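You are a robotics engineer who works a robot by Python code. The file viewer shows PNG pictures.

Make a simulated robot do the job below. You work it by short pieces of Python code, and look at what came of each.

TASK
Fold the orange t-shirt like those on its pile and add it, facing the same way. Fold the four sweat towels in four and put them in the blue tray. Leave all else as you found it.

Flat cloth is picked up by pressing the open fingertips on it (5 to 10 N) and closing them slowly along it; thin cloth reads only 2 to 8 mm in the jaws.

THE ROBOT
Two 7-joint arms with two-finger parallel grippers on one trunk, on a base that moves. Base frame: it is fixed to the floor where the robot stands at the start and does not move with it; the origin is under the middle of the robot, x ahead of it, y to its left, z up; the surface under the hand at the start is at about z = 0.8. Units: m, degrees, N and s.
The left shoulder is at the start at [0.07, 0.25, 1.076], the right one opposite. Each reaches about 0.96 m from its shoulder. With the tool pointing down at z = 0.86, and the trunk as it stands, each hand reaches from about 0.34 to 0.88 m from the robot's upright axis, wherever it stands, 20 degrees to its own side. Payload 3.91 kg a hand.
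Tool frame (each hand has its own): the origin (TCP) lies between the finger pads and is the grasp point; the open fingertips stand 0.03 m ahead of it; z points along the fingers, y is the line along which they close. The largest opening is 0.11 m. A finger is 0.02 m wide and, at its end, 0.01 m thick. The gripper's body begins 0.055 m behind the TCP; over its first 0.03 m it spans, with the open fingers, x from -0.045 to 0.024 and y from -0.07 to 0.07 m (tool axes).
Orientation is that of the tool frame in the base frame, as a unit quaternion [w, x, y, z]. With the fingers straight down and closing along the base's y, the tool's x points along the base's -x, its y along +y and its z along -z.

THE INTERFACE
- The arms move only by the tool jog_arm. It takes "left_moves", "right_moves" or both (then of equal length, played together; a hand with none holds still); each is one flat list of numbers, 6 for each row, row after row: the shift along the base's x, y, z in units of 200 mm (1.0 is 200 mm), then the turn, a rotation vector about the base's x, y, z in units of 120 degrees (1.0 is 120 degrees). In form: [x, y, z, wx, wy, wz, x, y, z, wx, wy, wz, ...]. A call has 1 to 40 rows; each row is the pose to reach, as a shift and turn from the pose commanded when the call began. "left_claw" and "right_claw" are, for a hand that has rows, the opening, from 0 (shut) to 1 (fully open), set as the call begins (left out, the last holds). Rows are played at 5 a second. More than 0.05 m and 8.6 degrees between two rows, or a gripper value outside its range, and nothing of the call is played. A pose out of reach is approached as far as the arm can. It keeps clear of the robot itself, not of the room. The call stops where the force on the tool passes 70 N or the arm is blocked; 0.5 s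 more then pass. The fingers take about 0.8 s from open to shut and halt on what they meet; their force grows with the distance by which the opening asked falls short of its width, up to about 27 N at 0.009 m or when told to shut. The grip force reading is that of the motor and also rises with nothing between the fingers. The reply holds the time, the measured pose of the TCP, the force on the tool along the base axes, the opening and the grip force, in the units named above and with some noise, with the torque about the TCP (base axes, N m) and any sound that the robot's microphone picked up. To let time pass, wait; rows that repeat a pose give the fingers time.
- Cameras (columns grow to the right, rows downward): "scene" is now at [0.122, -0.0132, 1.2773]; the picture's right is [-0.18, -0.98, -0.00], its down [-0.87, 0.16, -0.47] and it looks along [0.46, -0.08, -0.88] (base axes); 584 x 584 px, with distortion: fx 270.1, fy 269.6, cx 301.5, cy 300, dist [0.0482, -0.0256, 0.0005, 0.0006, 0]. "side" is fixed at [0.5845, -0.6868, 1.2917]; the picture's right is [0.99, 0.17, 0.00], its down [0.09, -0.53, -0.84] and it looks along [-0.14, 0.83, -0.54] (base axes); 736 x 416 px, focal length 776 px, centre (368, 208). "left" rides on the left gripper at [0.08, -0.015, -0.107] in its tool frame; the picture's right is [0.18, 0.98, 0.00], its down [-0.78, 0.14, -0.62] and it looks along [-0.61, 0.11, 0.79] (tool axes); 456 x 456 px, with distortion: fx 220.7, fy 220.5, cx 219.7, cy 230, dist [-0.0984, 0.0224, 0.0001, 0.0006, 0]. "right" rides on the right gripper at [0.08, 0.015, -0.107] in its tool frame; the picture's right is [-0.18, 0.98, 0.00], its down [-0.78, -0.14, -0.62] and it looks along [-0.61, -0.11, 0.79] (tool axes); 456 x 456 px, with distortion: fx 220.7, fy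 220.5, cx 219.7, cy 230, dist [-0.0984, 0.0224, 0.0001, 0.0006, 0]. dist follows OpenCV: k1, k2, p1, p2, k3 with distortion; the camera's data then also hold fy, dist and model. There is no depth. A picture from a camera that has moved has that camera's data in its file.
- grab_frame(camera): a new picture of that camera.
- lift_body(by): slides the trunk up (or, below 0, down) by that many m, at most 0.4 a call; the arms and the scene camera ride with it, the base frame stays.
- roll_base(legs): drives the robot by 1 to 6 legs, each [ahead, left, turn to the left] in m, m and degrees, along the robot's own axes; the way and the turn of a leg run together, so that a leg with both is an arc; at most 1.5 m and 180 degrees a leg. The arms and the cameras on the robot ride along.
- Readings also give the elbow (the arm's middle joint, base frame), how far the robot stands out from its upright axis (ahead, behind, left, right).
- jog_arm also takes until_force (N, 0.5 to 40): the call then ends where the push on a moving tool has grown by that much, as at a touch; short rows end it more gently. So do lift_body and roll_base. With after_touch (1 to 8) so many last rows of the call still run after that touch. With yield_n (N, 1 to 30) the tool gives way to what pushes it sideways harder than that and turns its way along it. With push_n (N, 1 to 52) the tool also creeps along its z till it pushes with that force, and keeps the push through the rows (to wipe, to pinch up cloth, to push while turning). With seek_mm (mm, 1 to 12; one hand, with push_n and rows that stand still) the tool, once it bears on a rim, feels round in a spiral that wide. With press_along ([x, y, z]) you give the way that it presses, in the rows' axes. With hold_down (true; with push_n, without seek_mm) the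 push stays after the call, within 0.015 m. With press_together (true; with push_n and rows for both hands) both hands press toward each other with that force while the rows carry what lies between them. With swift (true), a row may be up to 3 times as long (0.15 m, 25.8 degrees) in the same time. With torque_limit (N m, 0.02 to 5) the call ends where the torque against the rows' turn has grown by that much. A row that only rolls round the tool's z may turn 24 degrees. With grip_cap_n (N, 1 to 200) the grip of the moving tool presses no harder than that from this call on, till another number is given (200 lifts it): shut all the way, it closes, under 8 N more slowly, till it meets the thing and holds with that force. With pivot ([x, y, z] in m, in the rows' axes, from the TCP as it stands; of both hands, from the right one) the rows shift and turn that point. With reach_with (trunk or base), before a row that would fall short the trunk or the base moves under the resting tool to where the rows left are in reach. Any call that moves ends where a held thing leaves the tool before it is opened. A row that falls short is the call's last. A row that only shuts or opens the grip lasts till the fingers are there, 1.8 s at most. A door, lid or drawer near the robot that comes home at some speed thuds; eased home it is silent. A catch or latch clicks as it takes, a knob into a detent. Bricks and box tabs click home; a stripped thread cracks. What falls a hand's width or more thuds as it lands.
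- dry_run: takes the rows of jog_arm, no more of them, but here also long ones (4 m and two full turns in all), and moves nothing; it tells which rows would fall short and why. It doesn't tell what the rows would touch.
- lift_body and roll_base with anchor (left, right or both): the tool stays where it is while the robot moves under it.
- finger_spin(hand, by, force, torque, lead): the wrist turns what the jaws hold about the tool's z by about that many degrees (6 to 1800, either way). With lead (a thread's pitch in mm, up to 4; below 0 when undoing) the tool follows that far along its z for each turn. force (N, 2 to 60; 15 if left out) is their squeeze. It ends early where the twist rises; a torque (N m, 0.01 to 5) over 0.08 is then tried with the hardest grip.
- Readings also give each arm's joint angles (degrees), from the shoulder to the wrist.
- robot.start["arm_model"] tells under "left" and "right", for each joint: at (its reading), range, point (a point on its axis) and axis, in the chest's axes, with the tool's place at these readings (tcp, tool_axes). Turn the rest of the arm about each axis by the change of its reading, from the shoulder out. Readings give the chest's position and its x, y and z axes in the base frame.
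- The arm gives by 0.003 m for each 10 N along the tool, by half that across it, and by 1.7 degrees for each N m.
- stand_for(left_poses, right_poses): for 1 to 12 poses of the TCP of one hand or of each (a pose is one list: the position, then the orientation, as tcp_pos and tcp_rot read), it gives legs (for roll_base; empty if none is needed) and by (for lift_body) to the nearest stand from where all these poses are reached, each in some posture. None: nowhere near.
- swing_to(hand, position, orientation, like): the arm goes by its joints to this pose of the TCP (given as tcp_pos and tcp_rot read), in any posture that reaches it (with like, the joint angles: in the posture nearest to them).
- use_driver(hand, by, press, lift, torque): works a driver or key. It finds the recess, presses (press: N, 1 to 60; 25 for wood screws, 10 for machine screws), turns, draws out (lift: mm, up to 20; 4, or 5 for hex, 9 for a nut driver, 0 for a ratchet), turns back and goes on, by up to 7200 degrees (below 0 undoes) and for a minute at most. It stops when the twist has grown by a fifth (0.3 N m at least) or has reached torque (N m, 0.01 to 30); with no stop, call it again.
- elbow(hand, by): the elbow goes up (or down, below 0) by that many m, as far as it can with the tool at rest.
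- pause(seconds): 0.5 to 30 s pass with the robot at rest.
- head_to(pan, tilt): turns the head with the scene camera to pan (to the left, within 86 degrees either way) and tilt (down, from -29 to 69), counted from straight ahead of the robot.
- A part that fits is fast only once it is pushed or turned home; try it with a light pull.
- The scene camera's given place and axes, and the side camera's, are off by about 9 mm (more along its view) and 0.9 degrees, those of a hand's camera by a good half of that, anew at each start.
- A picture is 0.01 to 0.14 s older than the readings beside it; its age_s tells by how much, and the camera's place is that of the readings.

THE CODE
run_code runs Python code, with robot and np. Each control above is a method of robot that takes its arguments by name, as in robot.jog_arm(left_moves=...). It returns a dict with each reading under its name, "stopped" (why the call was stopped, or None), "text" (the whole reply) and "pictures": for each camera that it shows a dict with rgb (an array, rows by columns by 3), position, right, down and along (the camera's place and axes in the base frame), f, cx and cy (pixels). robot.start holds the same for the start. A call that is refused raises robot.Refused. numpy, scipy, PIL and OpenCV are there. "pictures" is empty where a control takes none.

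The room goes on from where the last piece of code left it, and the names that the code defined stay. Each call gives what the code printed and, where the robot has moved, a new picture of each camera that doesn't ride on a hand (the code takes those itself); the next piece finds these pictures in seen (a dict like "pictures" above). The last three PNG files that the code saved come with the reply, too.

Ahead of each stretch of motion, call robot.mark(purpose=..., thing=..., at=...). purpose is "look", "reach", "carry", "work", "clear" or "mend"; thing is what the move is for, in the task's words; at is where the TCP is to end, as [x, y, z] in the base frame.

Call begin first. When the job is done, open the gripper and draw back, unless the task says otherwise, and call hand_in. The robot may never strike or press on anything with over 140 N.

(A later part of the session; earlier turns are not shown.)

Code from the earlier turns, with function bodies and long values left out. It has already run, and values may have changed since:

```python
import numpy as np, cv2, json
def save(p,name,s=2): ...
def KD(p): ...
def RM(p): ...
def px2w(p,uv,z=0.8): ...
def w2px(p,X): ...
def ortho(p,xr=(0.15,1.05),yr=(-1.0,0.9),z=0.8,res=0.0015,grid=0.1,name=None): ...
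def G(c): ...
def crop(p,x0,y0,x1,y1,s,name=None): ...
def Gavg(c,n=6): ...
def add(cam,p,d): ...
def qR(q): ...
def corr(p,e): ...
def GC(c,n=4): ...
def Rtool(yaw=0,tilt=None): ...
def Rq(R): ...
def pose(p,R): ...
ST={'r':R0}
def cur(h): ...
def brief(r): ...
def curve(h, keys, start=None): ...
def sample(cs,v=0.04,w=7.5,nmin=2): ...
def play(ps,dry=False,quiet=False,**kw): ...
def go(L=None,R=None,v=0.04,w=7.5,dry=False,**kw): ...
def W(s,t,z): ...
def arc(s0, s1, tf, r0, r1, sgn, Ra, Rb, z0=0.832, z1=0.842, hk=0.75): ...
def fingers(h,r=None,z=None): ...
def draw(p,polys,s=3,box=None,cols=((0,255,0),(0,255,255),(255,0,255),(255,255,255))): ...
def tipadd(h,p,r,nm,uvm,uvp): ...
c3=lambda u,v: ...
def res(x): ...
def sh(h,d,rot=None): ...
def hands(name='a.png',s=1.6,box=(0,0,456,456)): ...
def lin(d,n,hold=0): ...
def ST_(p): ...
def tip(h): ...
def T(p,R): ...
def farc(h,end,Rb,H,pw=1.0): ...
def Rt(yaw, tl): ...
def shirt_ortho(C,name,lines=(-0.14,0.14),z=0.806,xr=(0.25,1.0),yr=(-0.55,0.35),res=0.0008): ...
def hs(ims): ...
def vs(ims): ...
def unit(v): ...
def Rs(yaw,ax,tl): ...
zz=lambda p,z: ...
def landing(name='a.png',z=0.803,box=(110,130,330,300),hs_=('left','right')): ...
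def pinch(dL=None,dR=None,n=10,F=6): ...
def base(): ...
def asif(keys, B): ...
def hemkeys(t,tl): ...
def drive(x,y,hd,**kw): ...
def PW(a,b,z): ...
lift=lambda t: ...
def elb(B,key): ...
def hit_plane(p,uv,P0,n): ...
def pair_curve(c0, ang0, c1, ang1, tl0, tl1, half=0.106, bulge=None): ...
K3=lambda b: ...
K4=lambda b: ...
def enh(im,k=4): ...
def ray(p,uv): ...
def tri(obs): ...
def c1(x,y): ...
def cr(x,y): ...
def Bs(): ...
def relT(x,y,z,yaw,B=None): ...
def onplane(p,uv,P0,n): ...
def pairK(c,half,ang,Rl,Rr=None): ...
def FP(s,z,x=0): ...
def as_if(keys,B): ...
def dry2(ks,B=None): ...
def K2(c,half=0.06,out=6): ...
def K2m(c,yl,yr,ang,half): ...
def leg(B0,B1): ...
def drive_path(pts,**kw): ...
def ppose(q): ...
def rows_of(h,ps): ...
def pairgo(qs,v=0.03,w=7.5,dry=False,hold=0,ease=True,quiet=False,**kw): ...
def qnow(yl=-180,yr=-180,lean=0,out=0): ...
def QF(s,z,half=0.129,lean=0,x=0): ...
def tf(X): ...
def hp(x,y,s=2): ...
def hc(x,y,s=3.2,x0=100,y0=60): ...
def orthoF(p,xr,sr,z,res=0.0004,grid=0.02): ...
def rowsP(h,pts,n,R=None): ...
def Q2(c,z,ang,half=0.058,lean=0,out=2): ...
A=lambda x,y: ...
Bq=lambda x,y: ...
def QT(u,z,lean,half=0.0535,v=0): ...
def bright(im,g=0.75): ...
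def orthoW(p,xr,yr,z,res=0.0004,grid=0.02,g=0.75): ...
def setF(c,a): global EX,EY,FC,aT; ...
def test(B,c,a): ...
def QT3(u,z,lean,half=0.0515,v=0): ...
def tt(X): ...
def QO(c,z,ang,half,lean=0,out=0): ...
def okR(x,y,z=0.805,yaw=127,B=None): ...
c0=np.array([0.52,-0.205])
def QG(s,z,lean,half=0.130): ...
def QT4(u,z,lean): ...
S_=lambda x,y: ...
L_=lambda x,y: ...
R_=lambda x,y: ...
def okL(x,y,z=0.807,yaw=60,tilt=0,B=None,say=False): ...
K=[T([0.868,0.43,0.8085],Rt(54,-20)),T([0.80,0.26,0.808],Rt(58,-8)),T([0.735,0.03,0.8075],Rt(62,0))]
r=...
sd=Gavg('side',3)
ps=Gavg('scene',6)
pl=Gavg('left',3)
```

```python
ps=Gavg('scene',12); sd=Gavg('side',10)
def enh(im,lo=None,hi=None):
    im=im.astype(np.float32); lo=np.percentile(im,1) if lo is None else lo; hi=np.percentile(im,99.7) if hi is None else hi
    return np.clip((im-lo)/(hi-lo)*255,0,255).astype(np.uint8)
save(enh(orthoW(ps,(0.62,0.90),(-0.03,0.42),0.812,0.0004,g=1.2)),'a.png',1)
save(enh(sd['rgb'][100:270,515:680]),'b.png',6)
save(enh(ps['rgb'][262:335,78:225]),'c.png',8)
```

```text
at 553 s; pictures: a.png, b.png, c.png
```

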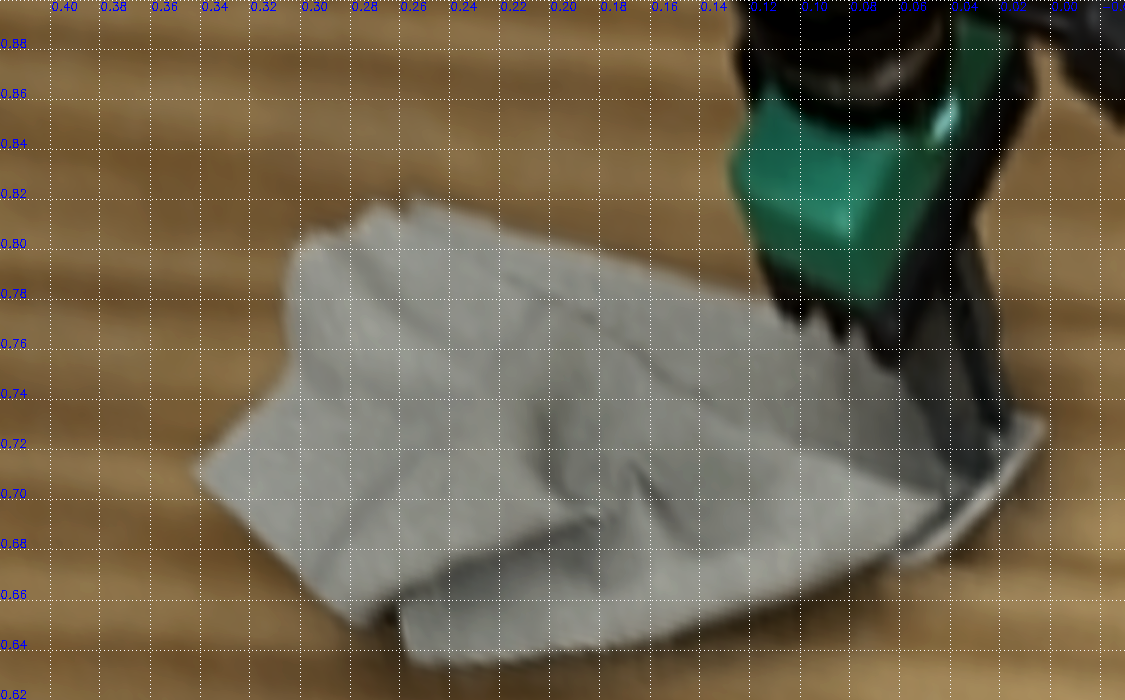

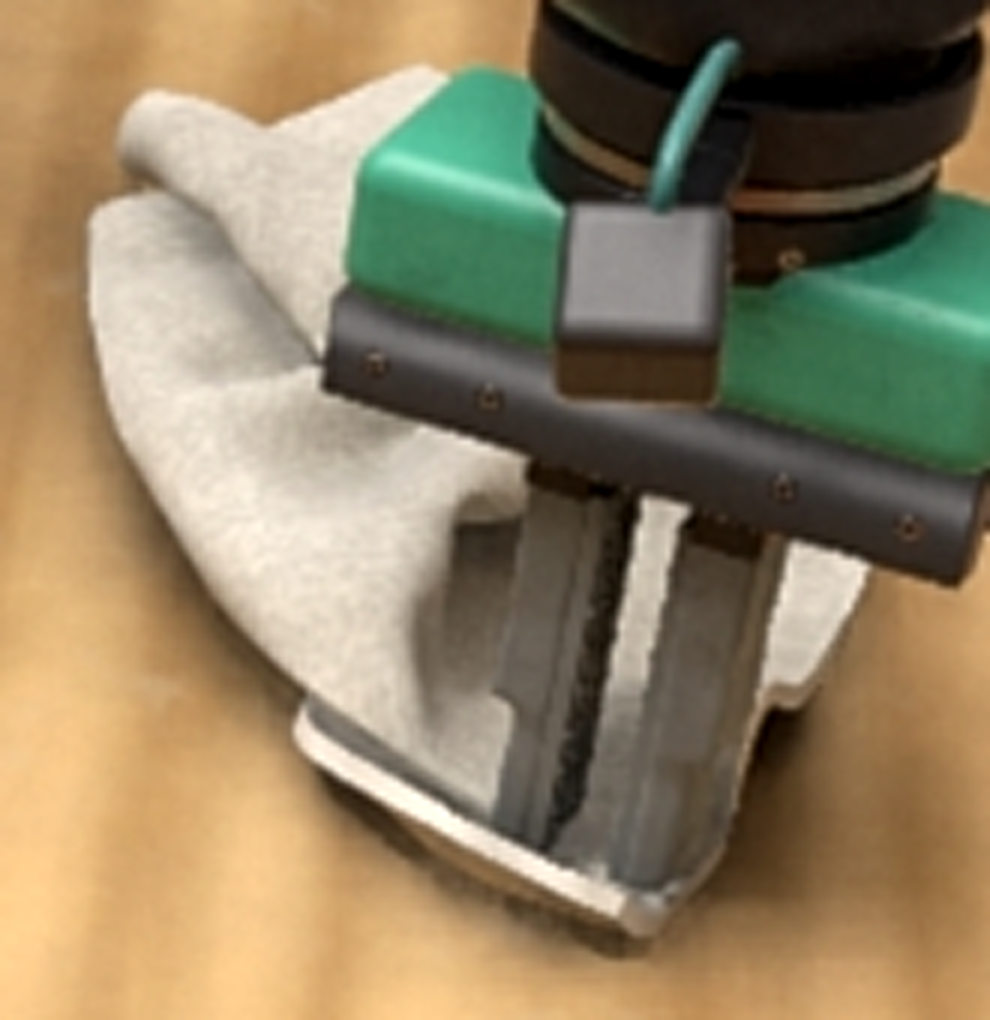

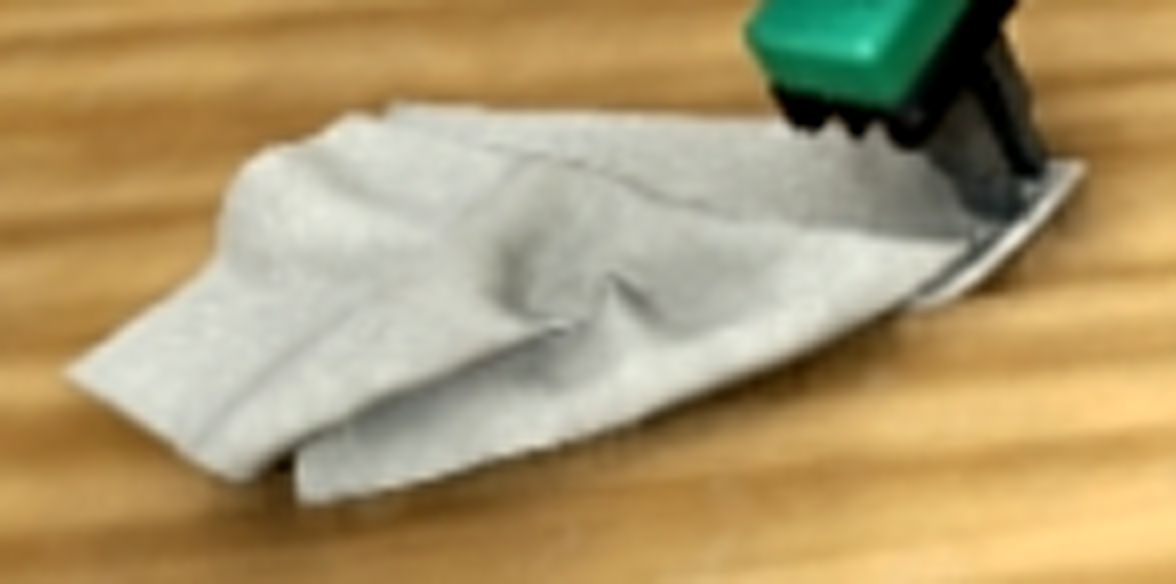

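```python
robot.mark(purpose='reach',thing='white sweat towel',at=[0.775,0.145,0.838])
K=[T([0.739,0.034,0.85],Rt(58,0)),T([0.76,0.09,0.895],Rt(15,0)),T([0.78,0.145,0.89],Rt(-15,0))]
r=go(K,None,v=0.035,w=8,dry=True)
if 'every row' in r['text']:
    ps_=sample({'left':curve('left',K)},0.035,8)
    play({'left':ps_['left'][:2]},quiet=True) if False else None
    r=go(K,None,v=0.035,w=8)
sd=Gavg('side',6); ps=Gavg('scene',8); pl=Gavg('left',4)
save(bright(pl['rgb'],0.95),'a.png',2)
save(enh(orthoW(pl,(0.66,0.90),(-0.03,0.36),0.81,0.0004,g=1.1)),'b.png',1)
save(enh(sd['rgb'][100:270,515:680]),'c.png',6)
```

```text
DRY 13 every row is in reach
t 556.1 stopped: None | base [0.0212, -0.0837, -34.9] chest [0.0182, -0.0865, 1.2092]
  left [0.7806, 0.1446, 0.9182] z [-0.01 -0.01 -1.  ] y [ 0.26  0.96 -0.01] F [0.4, 0.0, -0.1] w 0.0105 gf 0.1 q [85.8, 83.7, -100.2, 89.5, 90.1, -75.7, 25.5] el [0.496, 0.366, 1.2]
  right [0.2849, -0.6602, 1.0539] z [-0. -0. -1.] y [-0.93 -0.37  0.  ] F [0.2, -0.6, -0.3] w 0.0334 gf 0.0 q [80.8, 58.0, -72.8, 108.4, -92.0, 100.5, 82.6] el [-0.0738, -0.7299, 1.178]
   ["left joints allow a turn about the tool's z of: [190.0, -140.0]"]
at 556 s; pictures: scene, side, a.png, b.png, c.png
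```

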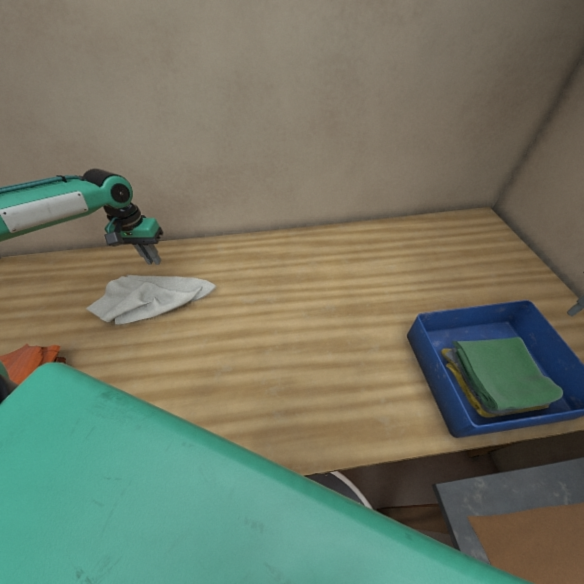

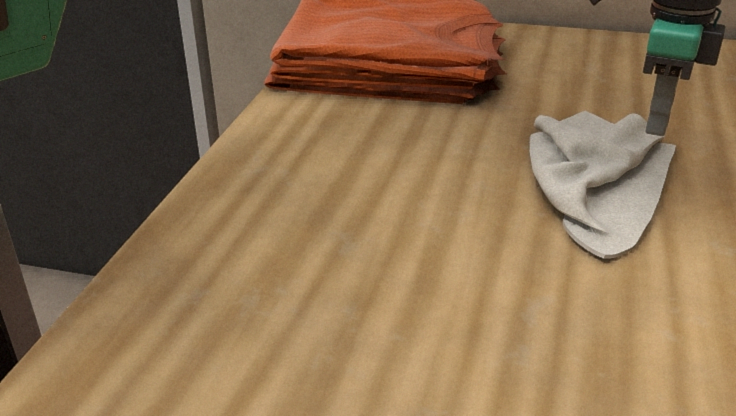

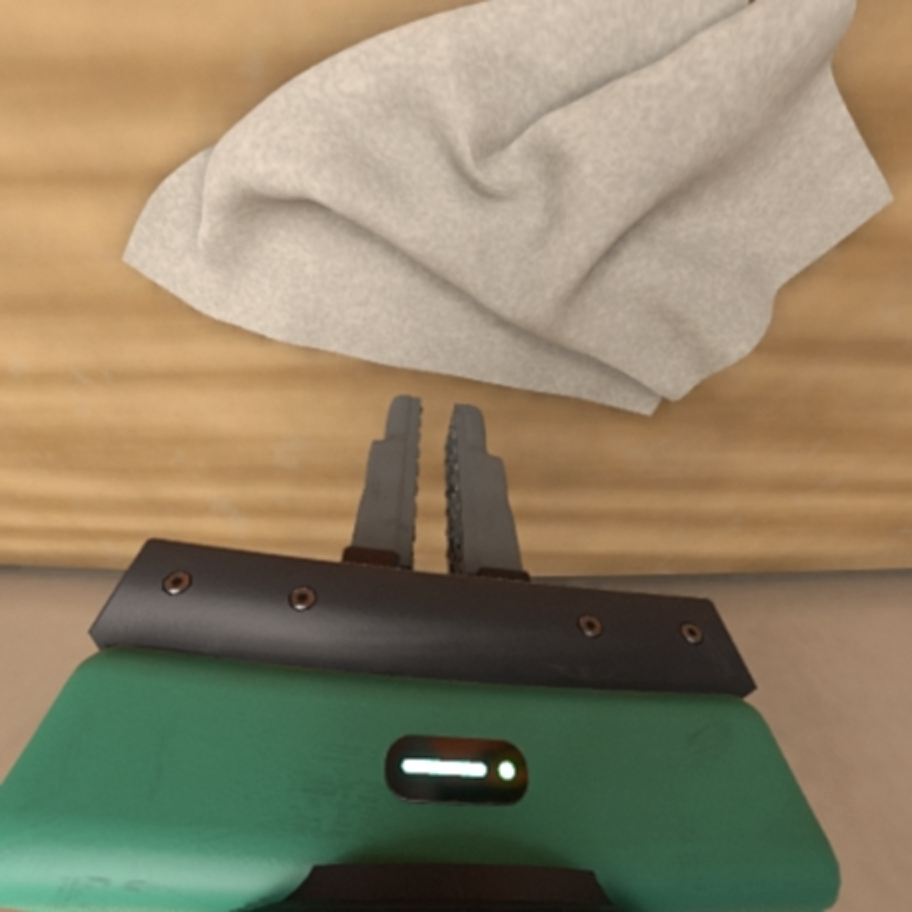

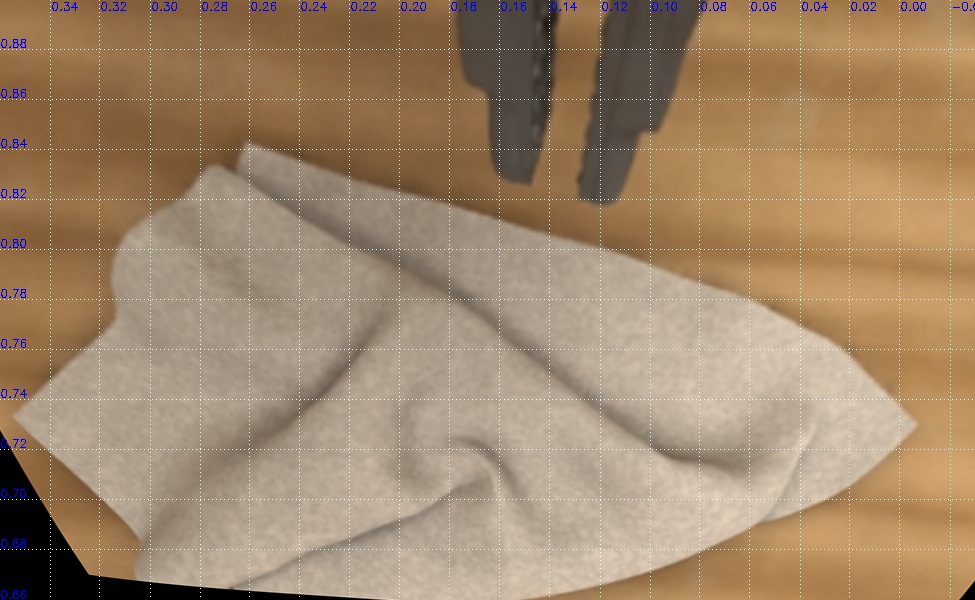

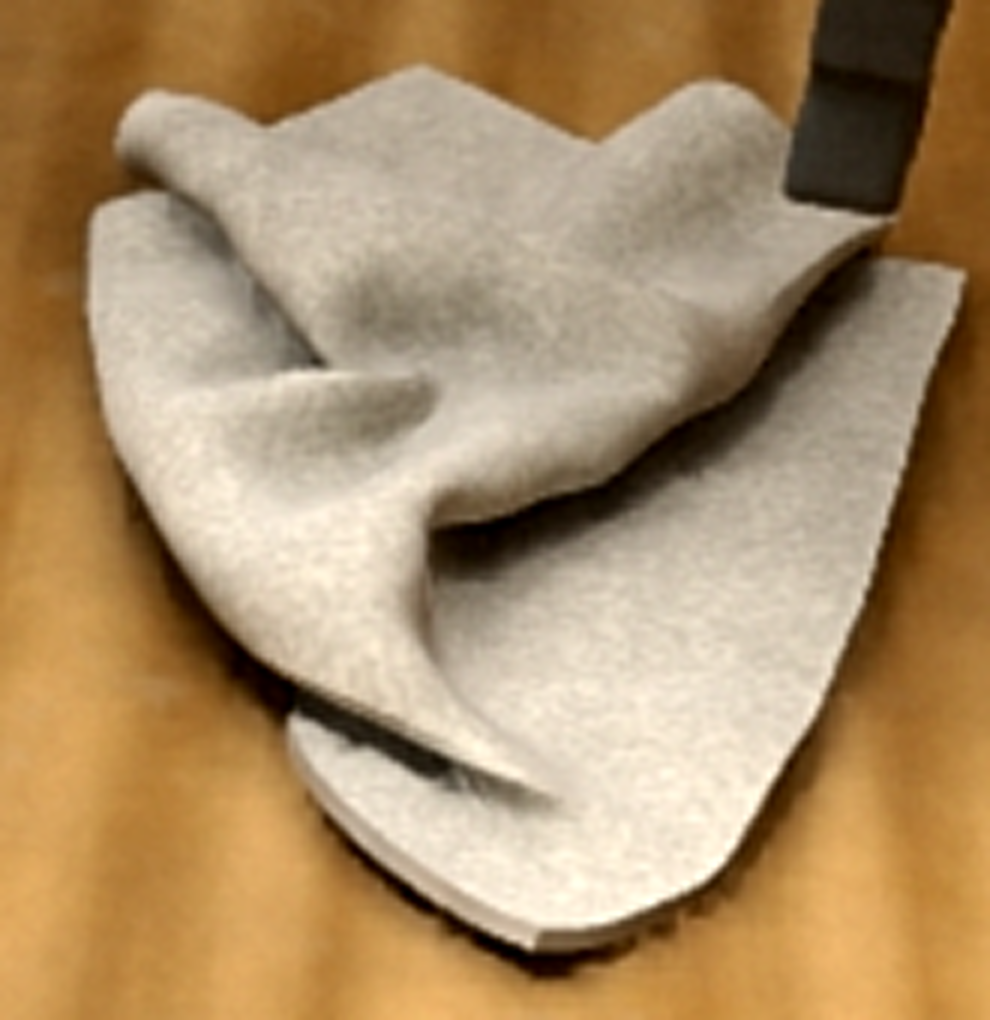

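```python
robot.mark(purpose='reach',thing='white sweat towel',at=[0.787,0.123,0.838])
r=go([T([0.786,0.128,0.845],Rt(-17,0)),T([0.787,0.123,0.8095],Rt(-17,0))],None,v=0.018,left_claw=0.82)
r=robot.jog_arm(left_moves=lin([0,0,0],4),push_n=3); ST['r']=r; brief(r)
pl=Gavg('left',3); sd=Gavg('side',3)
save(bright(pl['rgb'],0.95),'a.png',1.8); save(enh(sd['rgb'][100:270,515:700]),'b.png',5)
```

```text
t 558.3 stopped: None | base [0.0212, -0.0837, -34.9] chest [0.0183, -0.0867, 1.2086]
  left [0.7866, 0.1229, 0.8388] z [ 0.  0. -1.] y [0.29 0.96 0.  ] F [0.4, -0.1, -0.1] w 0.0905 gf 0.1 q [84.1, 77.2, -110.1, 84.6, 90.9, -64.1, 25.5] el [0.5261, 0.3331, 1.1899]
  right [0.2849, -0.6603, 1.0539] z [-0. -0. -1.] y [-0.93 -0.37  0.  ] F [0.1, -0.9, -0.8] w 0.0334 gf 0.0 q [80.9, 58.0, -72.8, 108.4, -91.9, 100.6, 82.6] el [-0.074, -0.7299, 1.1771]
   ["left joints allow a turn about the tool's z of: [190.0, -140.0]"]
t 559.4 stopped: None | base [0.0212, -0.0836, -34.9] chest [0.0181, -0.0868, 1.2086]
  left [0.7865, 0.1238, 0.8362] z [ 0.  0. -1.] y [0.29 0.96 0.  ] F [0.8, 0.7, 2.2] w 0.0907 gf 0.1 q [83.8, 77.1, -110.2, 84.5, 90.9, -63.8, 25.5] el [0.5261, 0.3331, 1.1899]
  right [0.2848, -0.6603, 1.0539] z [-0. -0. -1.] y [-0.93 -0.37  0.  ] F [0.0, -1.0, -0.8] w 0.0334 gf 0.0 q [80.9, 58.0, -72.8, 108.4, -91.9, 100.5, 82.6] el [-0.0739, -0.7301, 1.1779]
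   ["left joints allow a turn about the tool's z of: [190.0, -140.0]"]
at 559 s; pictures: scene, side, a.png, b.png
```

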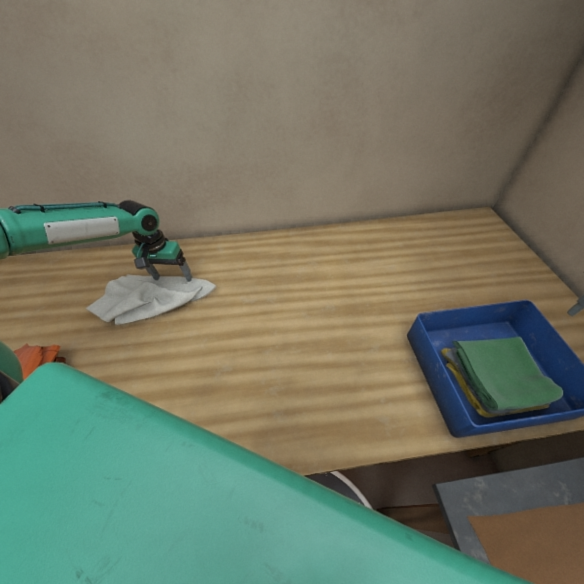

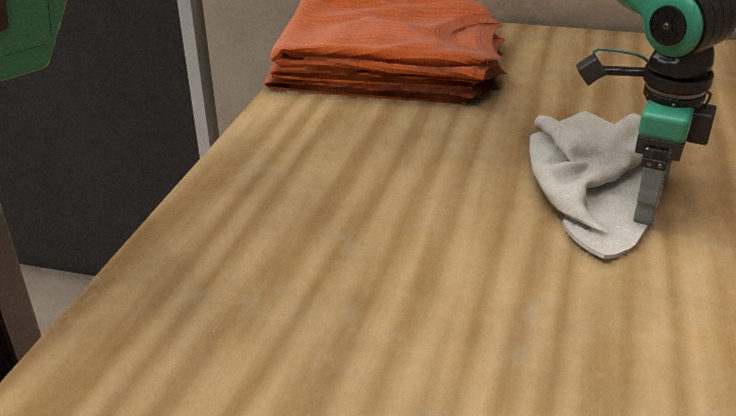

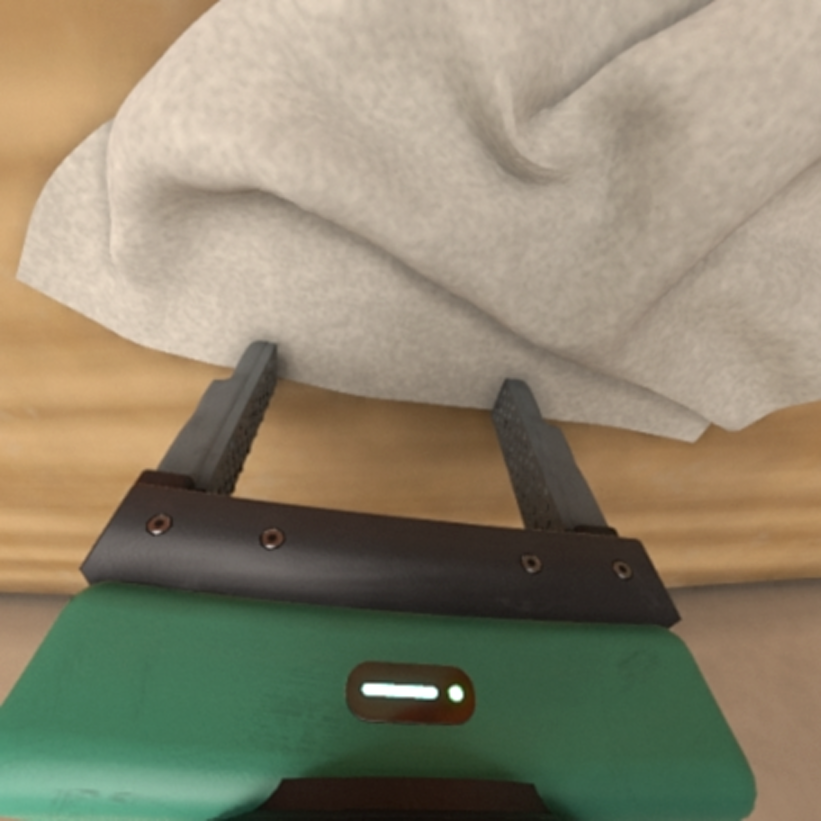

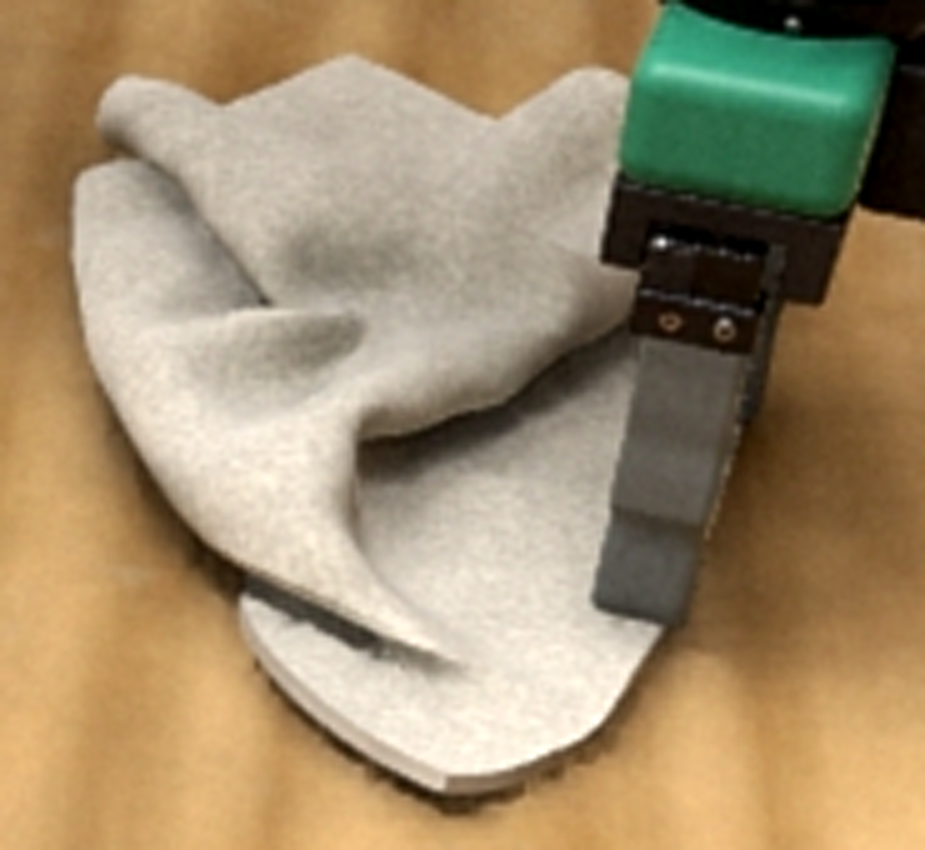

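```python
robot.mark(purpose='work',thing='white sweat towel',at=[0.60,-0.42,0.835])
K=[T([0.808,0.092,0.8058],Rt(-28,0)),T([0.795,0.0,0.8058],Rt(-55,0)),T([0.735,-0.12,0.8055],Rt(-85,0))]
r=go(K,None,v=0.018,w=5,dry=True)
if 'every row' in r['text']: r=go(K,None,v=0.018,w=5,push_n=3.5)
pl=Gavg('left',3); sd=Gavg('side',3); ps=Gavg('scene',4)
save(bright(pl['rgb'],0.95),'a.png',1.8); save(enh(ps['rgb'][220:350,110:300]),'b.png',5.5)
```

```text
DRY 18 every row is in reach
t 563.4 stopped: None | base [0.0212, -0.0837, -34.9] chest [0.0181, -0.0872, 1.2086]
  left [0.7354, -0.1202, 0.8357] z [ 0. -0. -1.] y [1.   0.09 0.  ] F [1.4, 1.5, 4.3] w 0.0897 gf 0.0 q [80.9, 54.8, -104.1, 88.1, 84.9, -68.1, -14.9] el [0.597, 0.1971, 1.164]
  right [0.2846, -0.6606, 1.0538] z [-0. -0. -1.] y [-0.93 -0.37  0.  ] F [0.3, -0.8, 0.0] w 0.0334 gf 0.0 q [80.9, 58.0, -72.8, 108.4, -91.9, 100.6, 82.7] el [-0.0739, -0.7301, 1.1779]
   ["left joints allow a turn about the tool's z of: [150.0, -180.0]"]
at 563 s; pictures: scene, side, a.png, b.png
```

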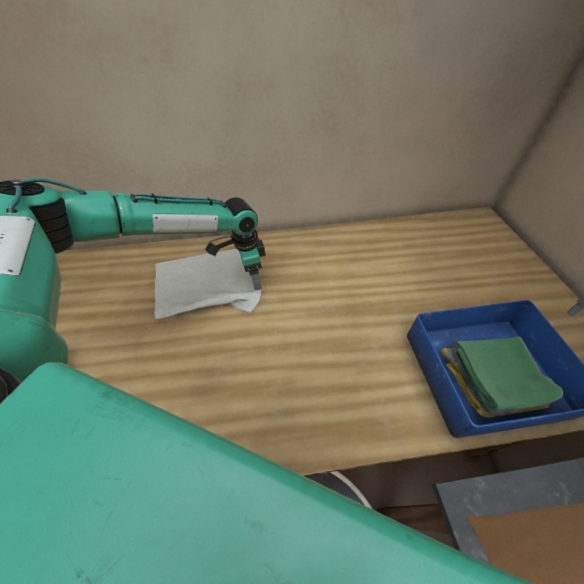

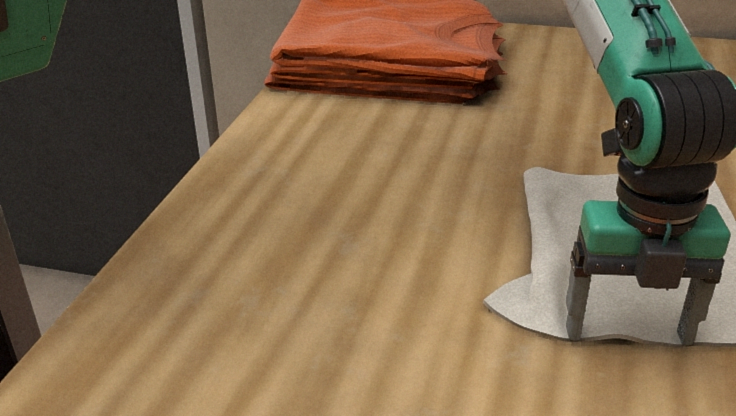

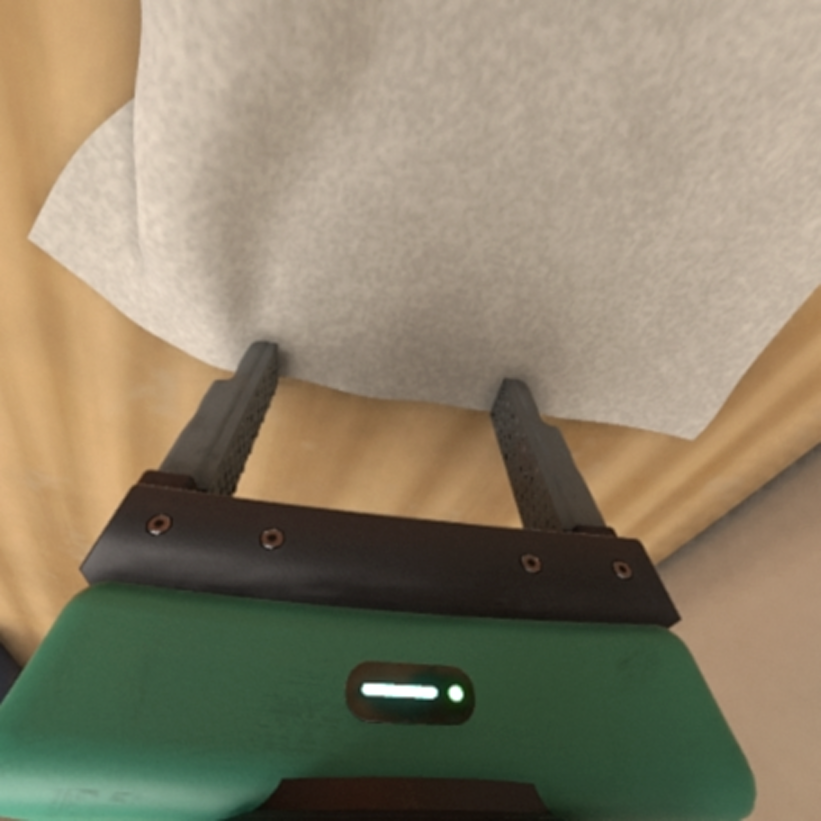

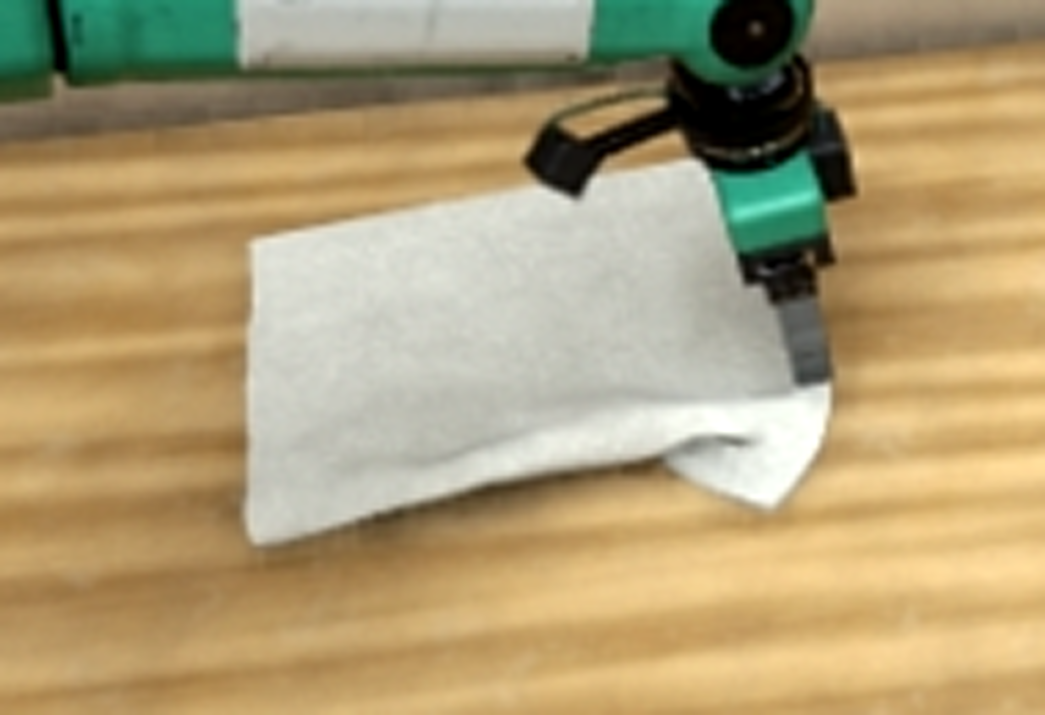

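```python
K=[T([0.675,-0.245,0.8052],Rt(-97,0)),T([0.632,-0.405,0.805],Rt(-100,0))]
r=go(K,None,v=0.02,w=5,dry=True)
if 'every row' in r['text']: r=go(K,None,v=0.02,w=5,push_n=3.5)
pl=Gavg('left',3); sd=Gavg('side',3); ps=Gavg('scene',6)
save(enh(orthoW(ps,(0.44,0.86),(-0.46,-0.04),0.808,0.0005,g=1.1)),'a.png',1)
save(enh(orthoW(pl,(0.44,0.82),(-0.46,-0.26),0.806,0.0004,g=1.1)),'b.png',1)
```

```text
DRY 18 every row is in reach
t 567.4 stopped: None | base [0.0212, -0.0836, -34.9] chest [0.0181, -0.0877, 1.2085]
  left [0.6315, -0.406, 0.8357] z [-0.    0.01 -1.  ] y [ 0.99 -0.16 -0.  ] F [0.6, 1.3, 2.4] w 0.0897 gf 0.1 q [77.6, 18.4, -97.3, 67.8, 83.1, -75.5, -13.3] el [0.587, -0.0501, 1.1229]
  right [0.2842, -0.661, 1.0537] z [-0. -0. -1.] y [-0.93 -0.37  0.  ] F [0.0, -0.8, -0.5] w 0.0334 gf 0.0 q [80.9, 58.0, -72.8, 108.5, -91.9, 100.6, 82.7] el [-0.0739, -0.7301, 1.1779]
   ["left joints allow a turn about the tool's z of: [150.0, -190.0]"]
at 567 s; pictures: scene, side, a.png, b.png
```

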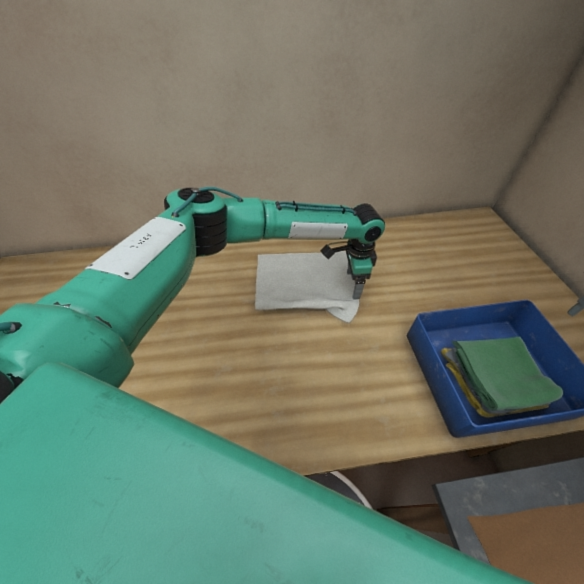

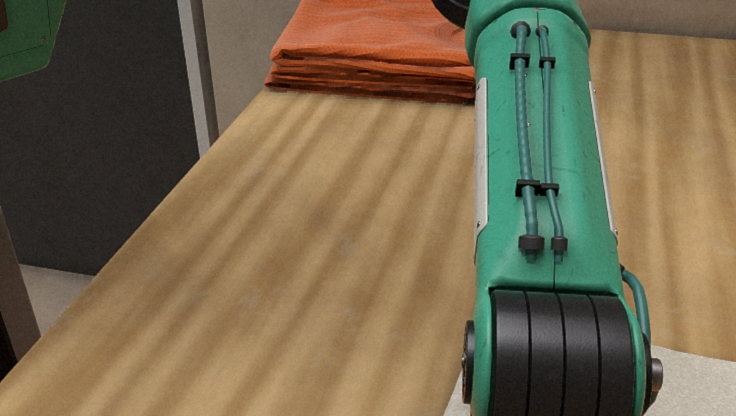

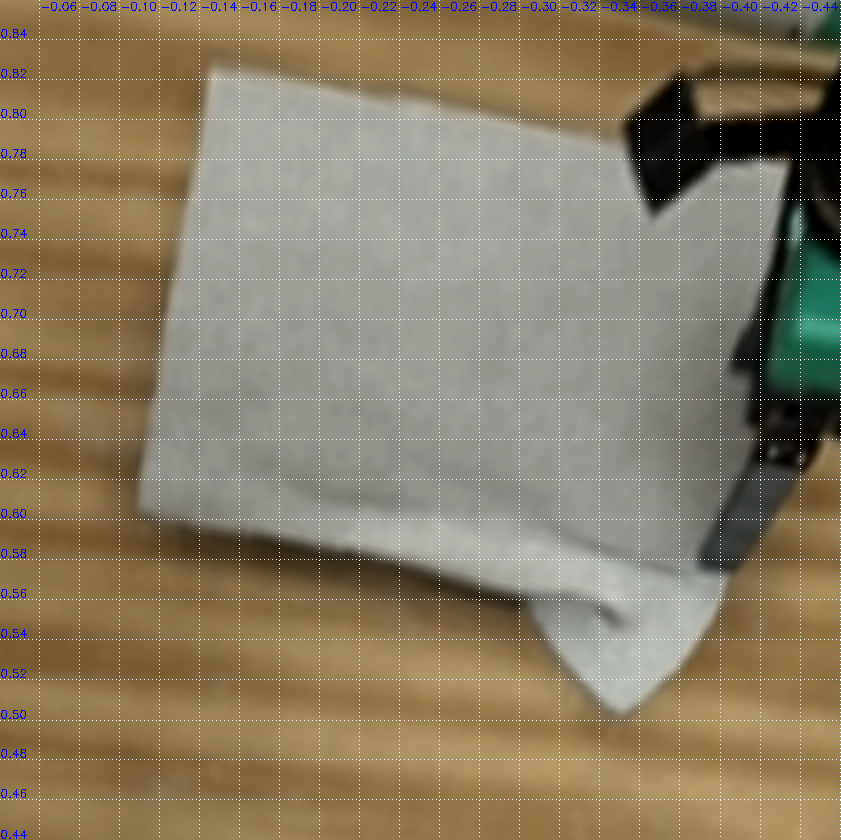

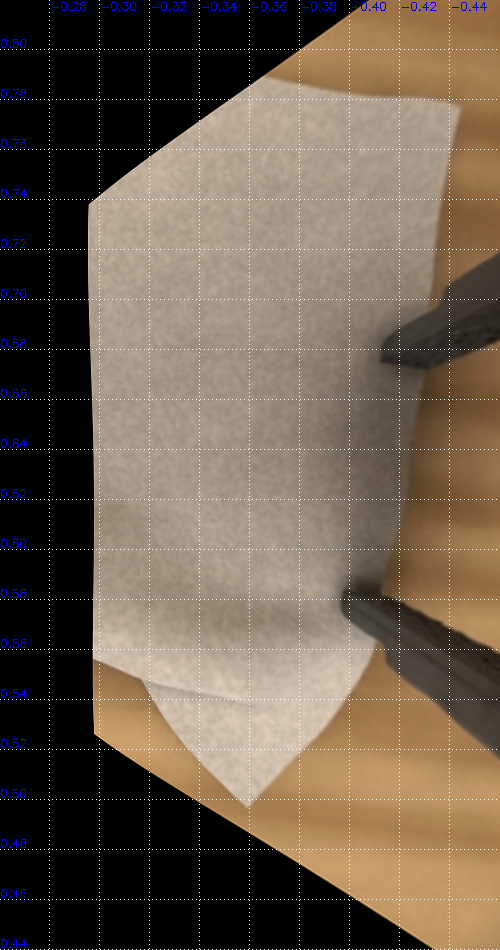

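```python
robot.mark(purpose='reach',thing='white sweat towel',at=[0.68,-0.122,0.836])
Lk=[T([0.633,-0.402,0.85],Rt(-100,0)),T([0.65,-0.30,0.885],Rt(-100,0)),T([0.672,-0.17,0.885],Rt(-99,0)),T([0.68,-0.122,0.86],Rt(-99,0))]
Rk=[T([0.31,-0.655,1.02],Rt(110,0)),T([0.43,-0.61,1.0],Rt(100,0)),T([0.58,-0.48,0.93],Rt(87,0)),T([0.634,-0.408,0.86],Rt(81,0))]
r=go(Lk,Rk,v=0.042,w=8,dry=True)
ks=[(Lk[-1],Rk[-1]),(T([0.68,-0.122,0.805],Rt(-99,0)),T([0.634,-0.408,0.802],Rt(81,0))),ppose(QO((0.60,-0.25),0.93,105,0.131)),ppose(QO(c0,0.962,155,0.131)),ppose(QG(0.168,0.019,-28))]
r2=dry2([(Lk[1],Rk[1])]+ks)
if 'every row' in r['text']: r=go(Lk,Rk,v=0.042,w=8,right_claw=0.5)
pl=Gavg('left',4); pr=Gavg('right',4)
save(enh(orthoW(pl,(0.54,0.86),(-0.20,-0.04),0.806,0.00035,g=1.1)),'a.png',1)
save(enh(orthoW(pr,(0.47,0.81),(-0.47,-0.30),0.804,0.00035,g=1.0)),'b.png',1)
save(np.hstack([bright(pl['rgb'],0.9),bright(pr['rgb'],0.8)]),'c.png',1.5)
```

```text
DRY 14 every row is in reach
every row is in reach
t 571.0 stopped: None | base [0.0212, -0.0836, -34.9] chest [0.0193, -0.0865, 1.2095]
  left [0.6799, -0.1205, 0.8881] z [-0. -0. -1.] y [ 0.99 -0.16 -0.  ] F [0.4, 0.3, -0.2] w 0.0897 gf 0.1 q [80.6, 59.6, -97.2, 101.7, 82.1, -75.7, -21.0] el [0.5869, 0.228, 1.1709]
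  right [0.6348, -0.4064, 0.8899] z [-0. -0. -1.] y [-0.99  0.16  0.  ] F [-0.2, -0.5, -0.6] w 0.0552 gf 0.1 q [75.0, -5.4, -82.6, 48.5, -107.1, 86.7, 117.6] el [0.277, -0.5041, 1.1081]
   ["left joints allow a turn about the tool's z of: [150.0, -190.0]", "right joints allow a turn about the tool's z of: [60.0, -290.0]"]
at 571 s; pictures: scene, side, a.png, b.png, c.png
```

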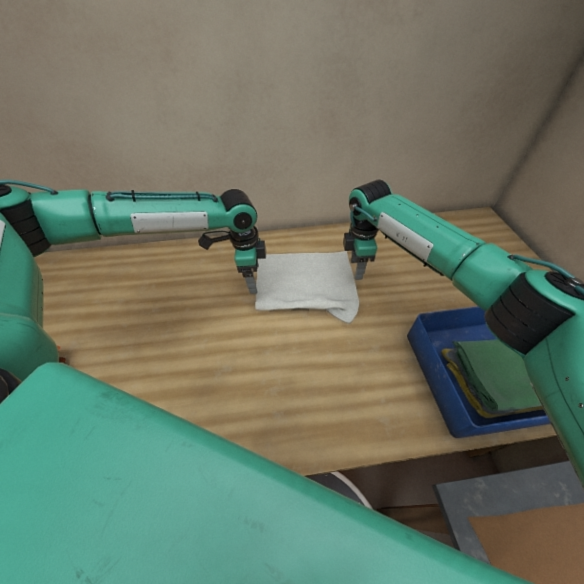

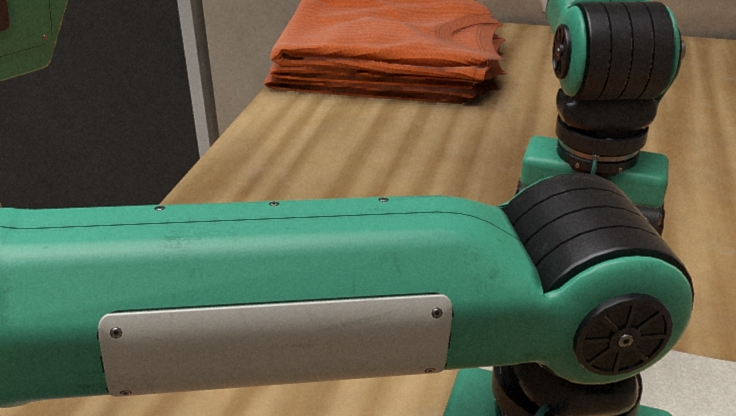

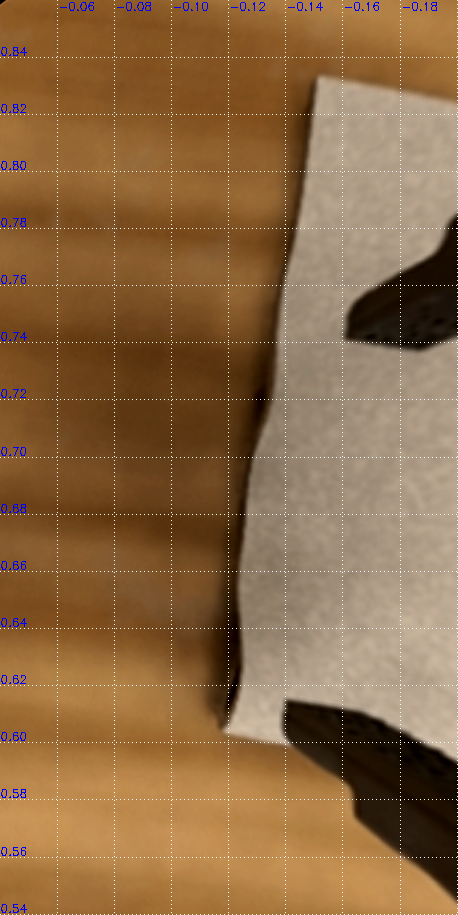

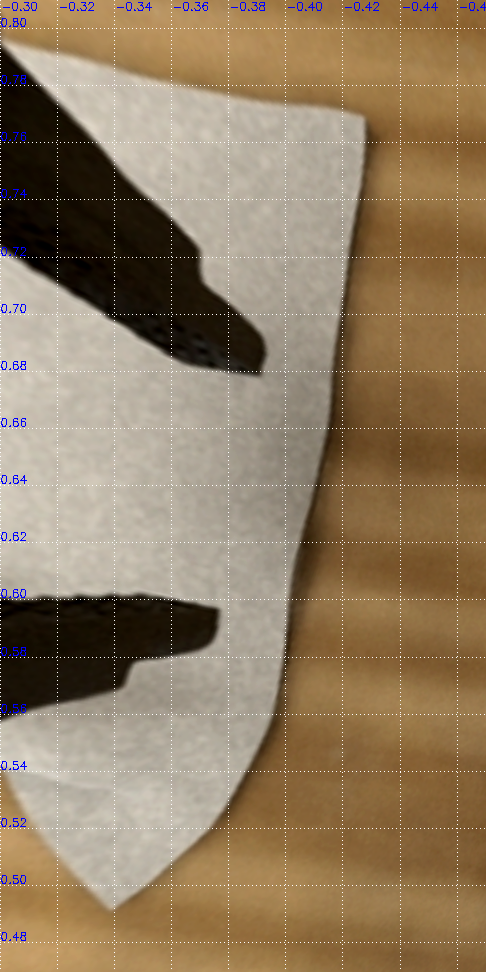

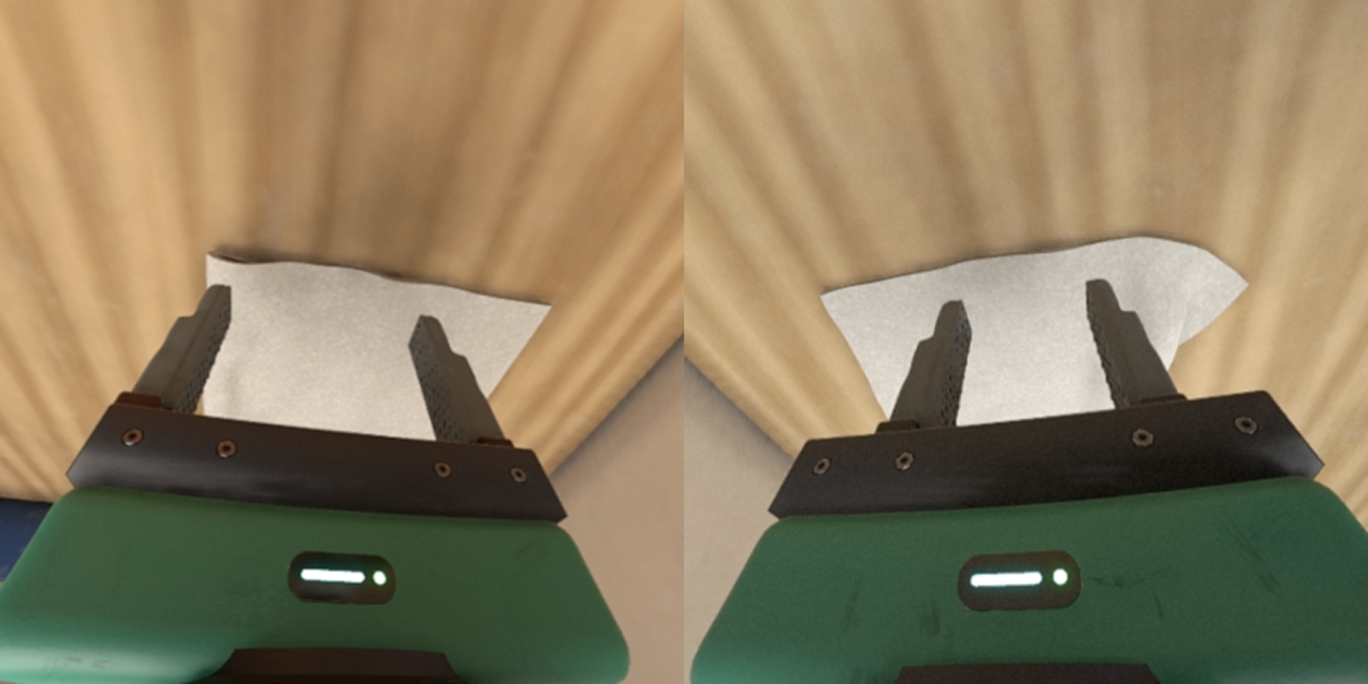

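```python
r=go([T([0.688,-0.134,0.835],Rt(-98,0)),T([0.690,-0.138,0.812],Rt(-98,0))],[T([0.627,-0.395,0.833],Rt(79,0)),T([0.625,-0.391,0.808],Rt(79,0))],v=0.016,left_claw=0.39)
pl=Gavg('left',5); pr=Gavg('right',5)
save(enh(orthoW(pl,(0.58,0.86),(-0.19,-0.09),0.807,0.00028,g=1.1)),'a.png',1)
save(enh(orthoW(pr,(0.47,0.80),(-0.45,-0.32),0.805,0.00033,g=1.0)),'b.png',1)
save(enh(pl['rgb'][130:260,90:400]),'c.png',4)
```

```text
t 573.3 stopped: None | base [0.0212, -0.0837, -34.9] chest [0.019, -0.0867, 1.2106]
  left [0.6902, -0.1387, 0.8424] z [-0. -0. -1.] y [ 0.99 -0.14 -0.  ] F [0.6, 0.3, 0.0] w 0.0424 gf 0.0 q [77.4, 55.1, -99.0, 95.7, 80.4, -71.5, -20.0] el [0.5951, 0.2001, 1.1529]
  right [0.6249, -0.3919, 0.8382] z [ 0. -0. -1.] y [-0.98  0.18 -0.  ] F [-0.4, -0.6, -0.6] w 0.0552 gf 0.1 q [70.9, -5.8, -84.7, 48.7, -109.4, 82.7, 120.3] el [0.271, -0.4973, 1.0821]
   ["left joints allow a turn about the tool's z of: [150.0, -190.0]", "right joints allow a turn about the tool's z of: [50.0, -290.0]"]
at 573 s; pictures: scene, side, a.png, b.png, c.png
```

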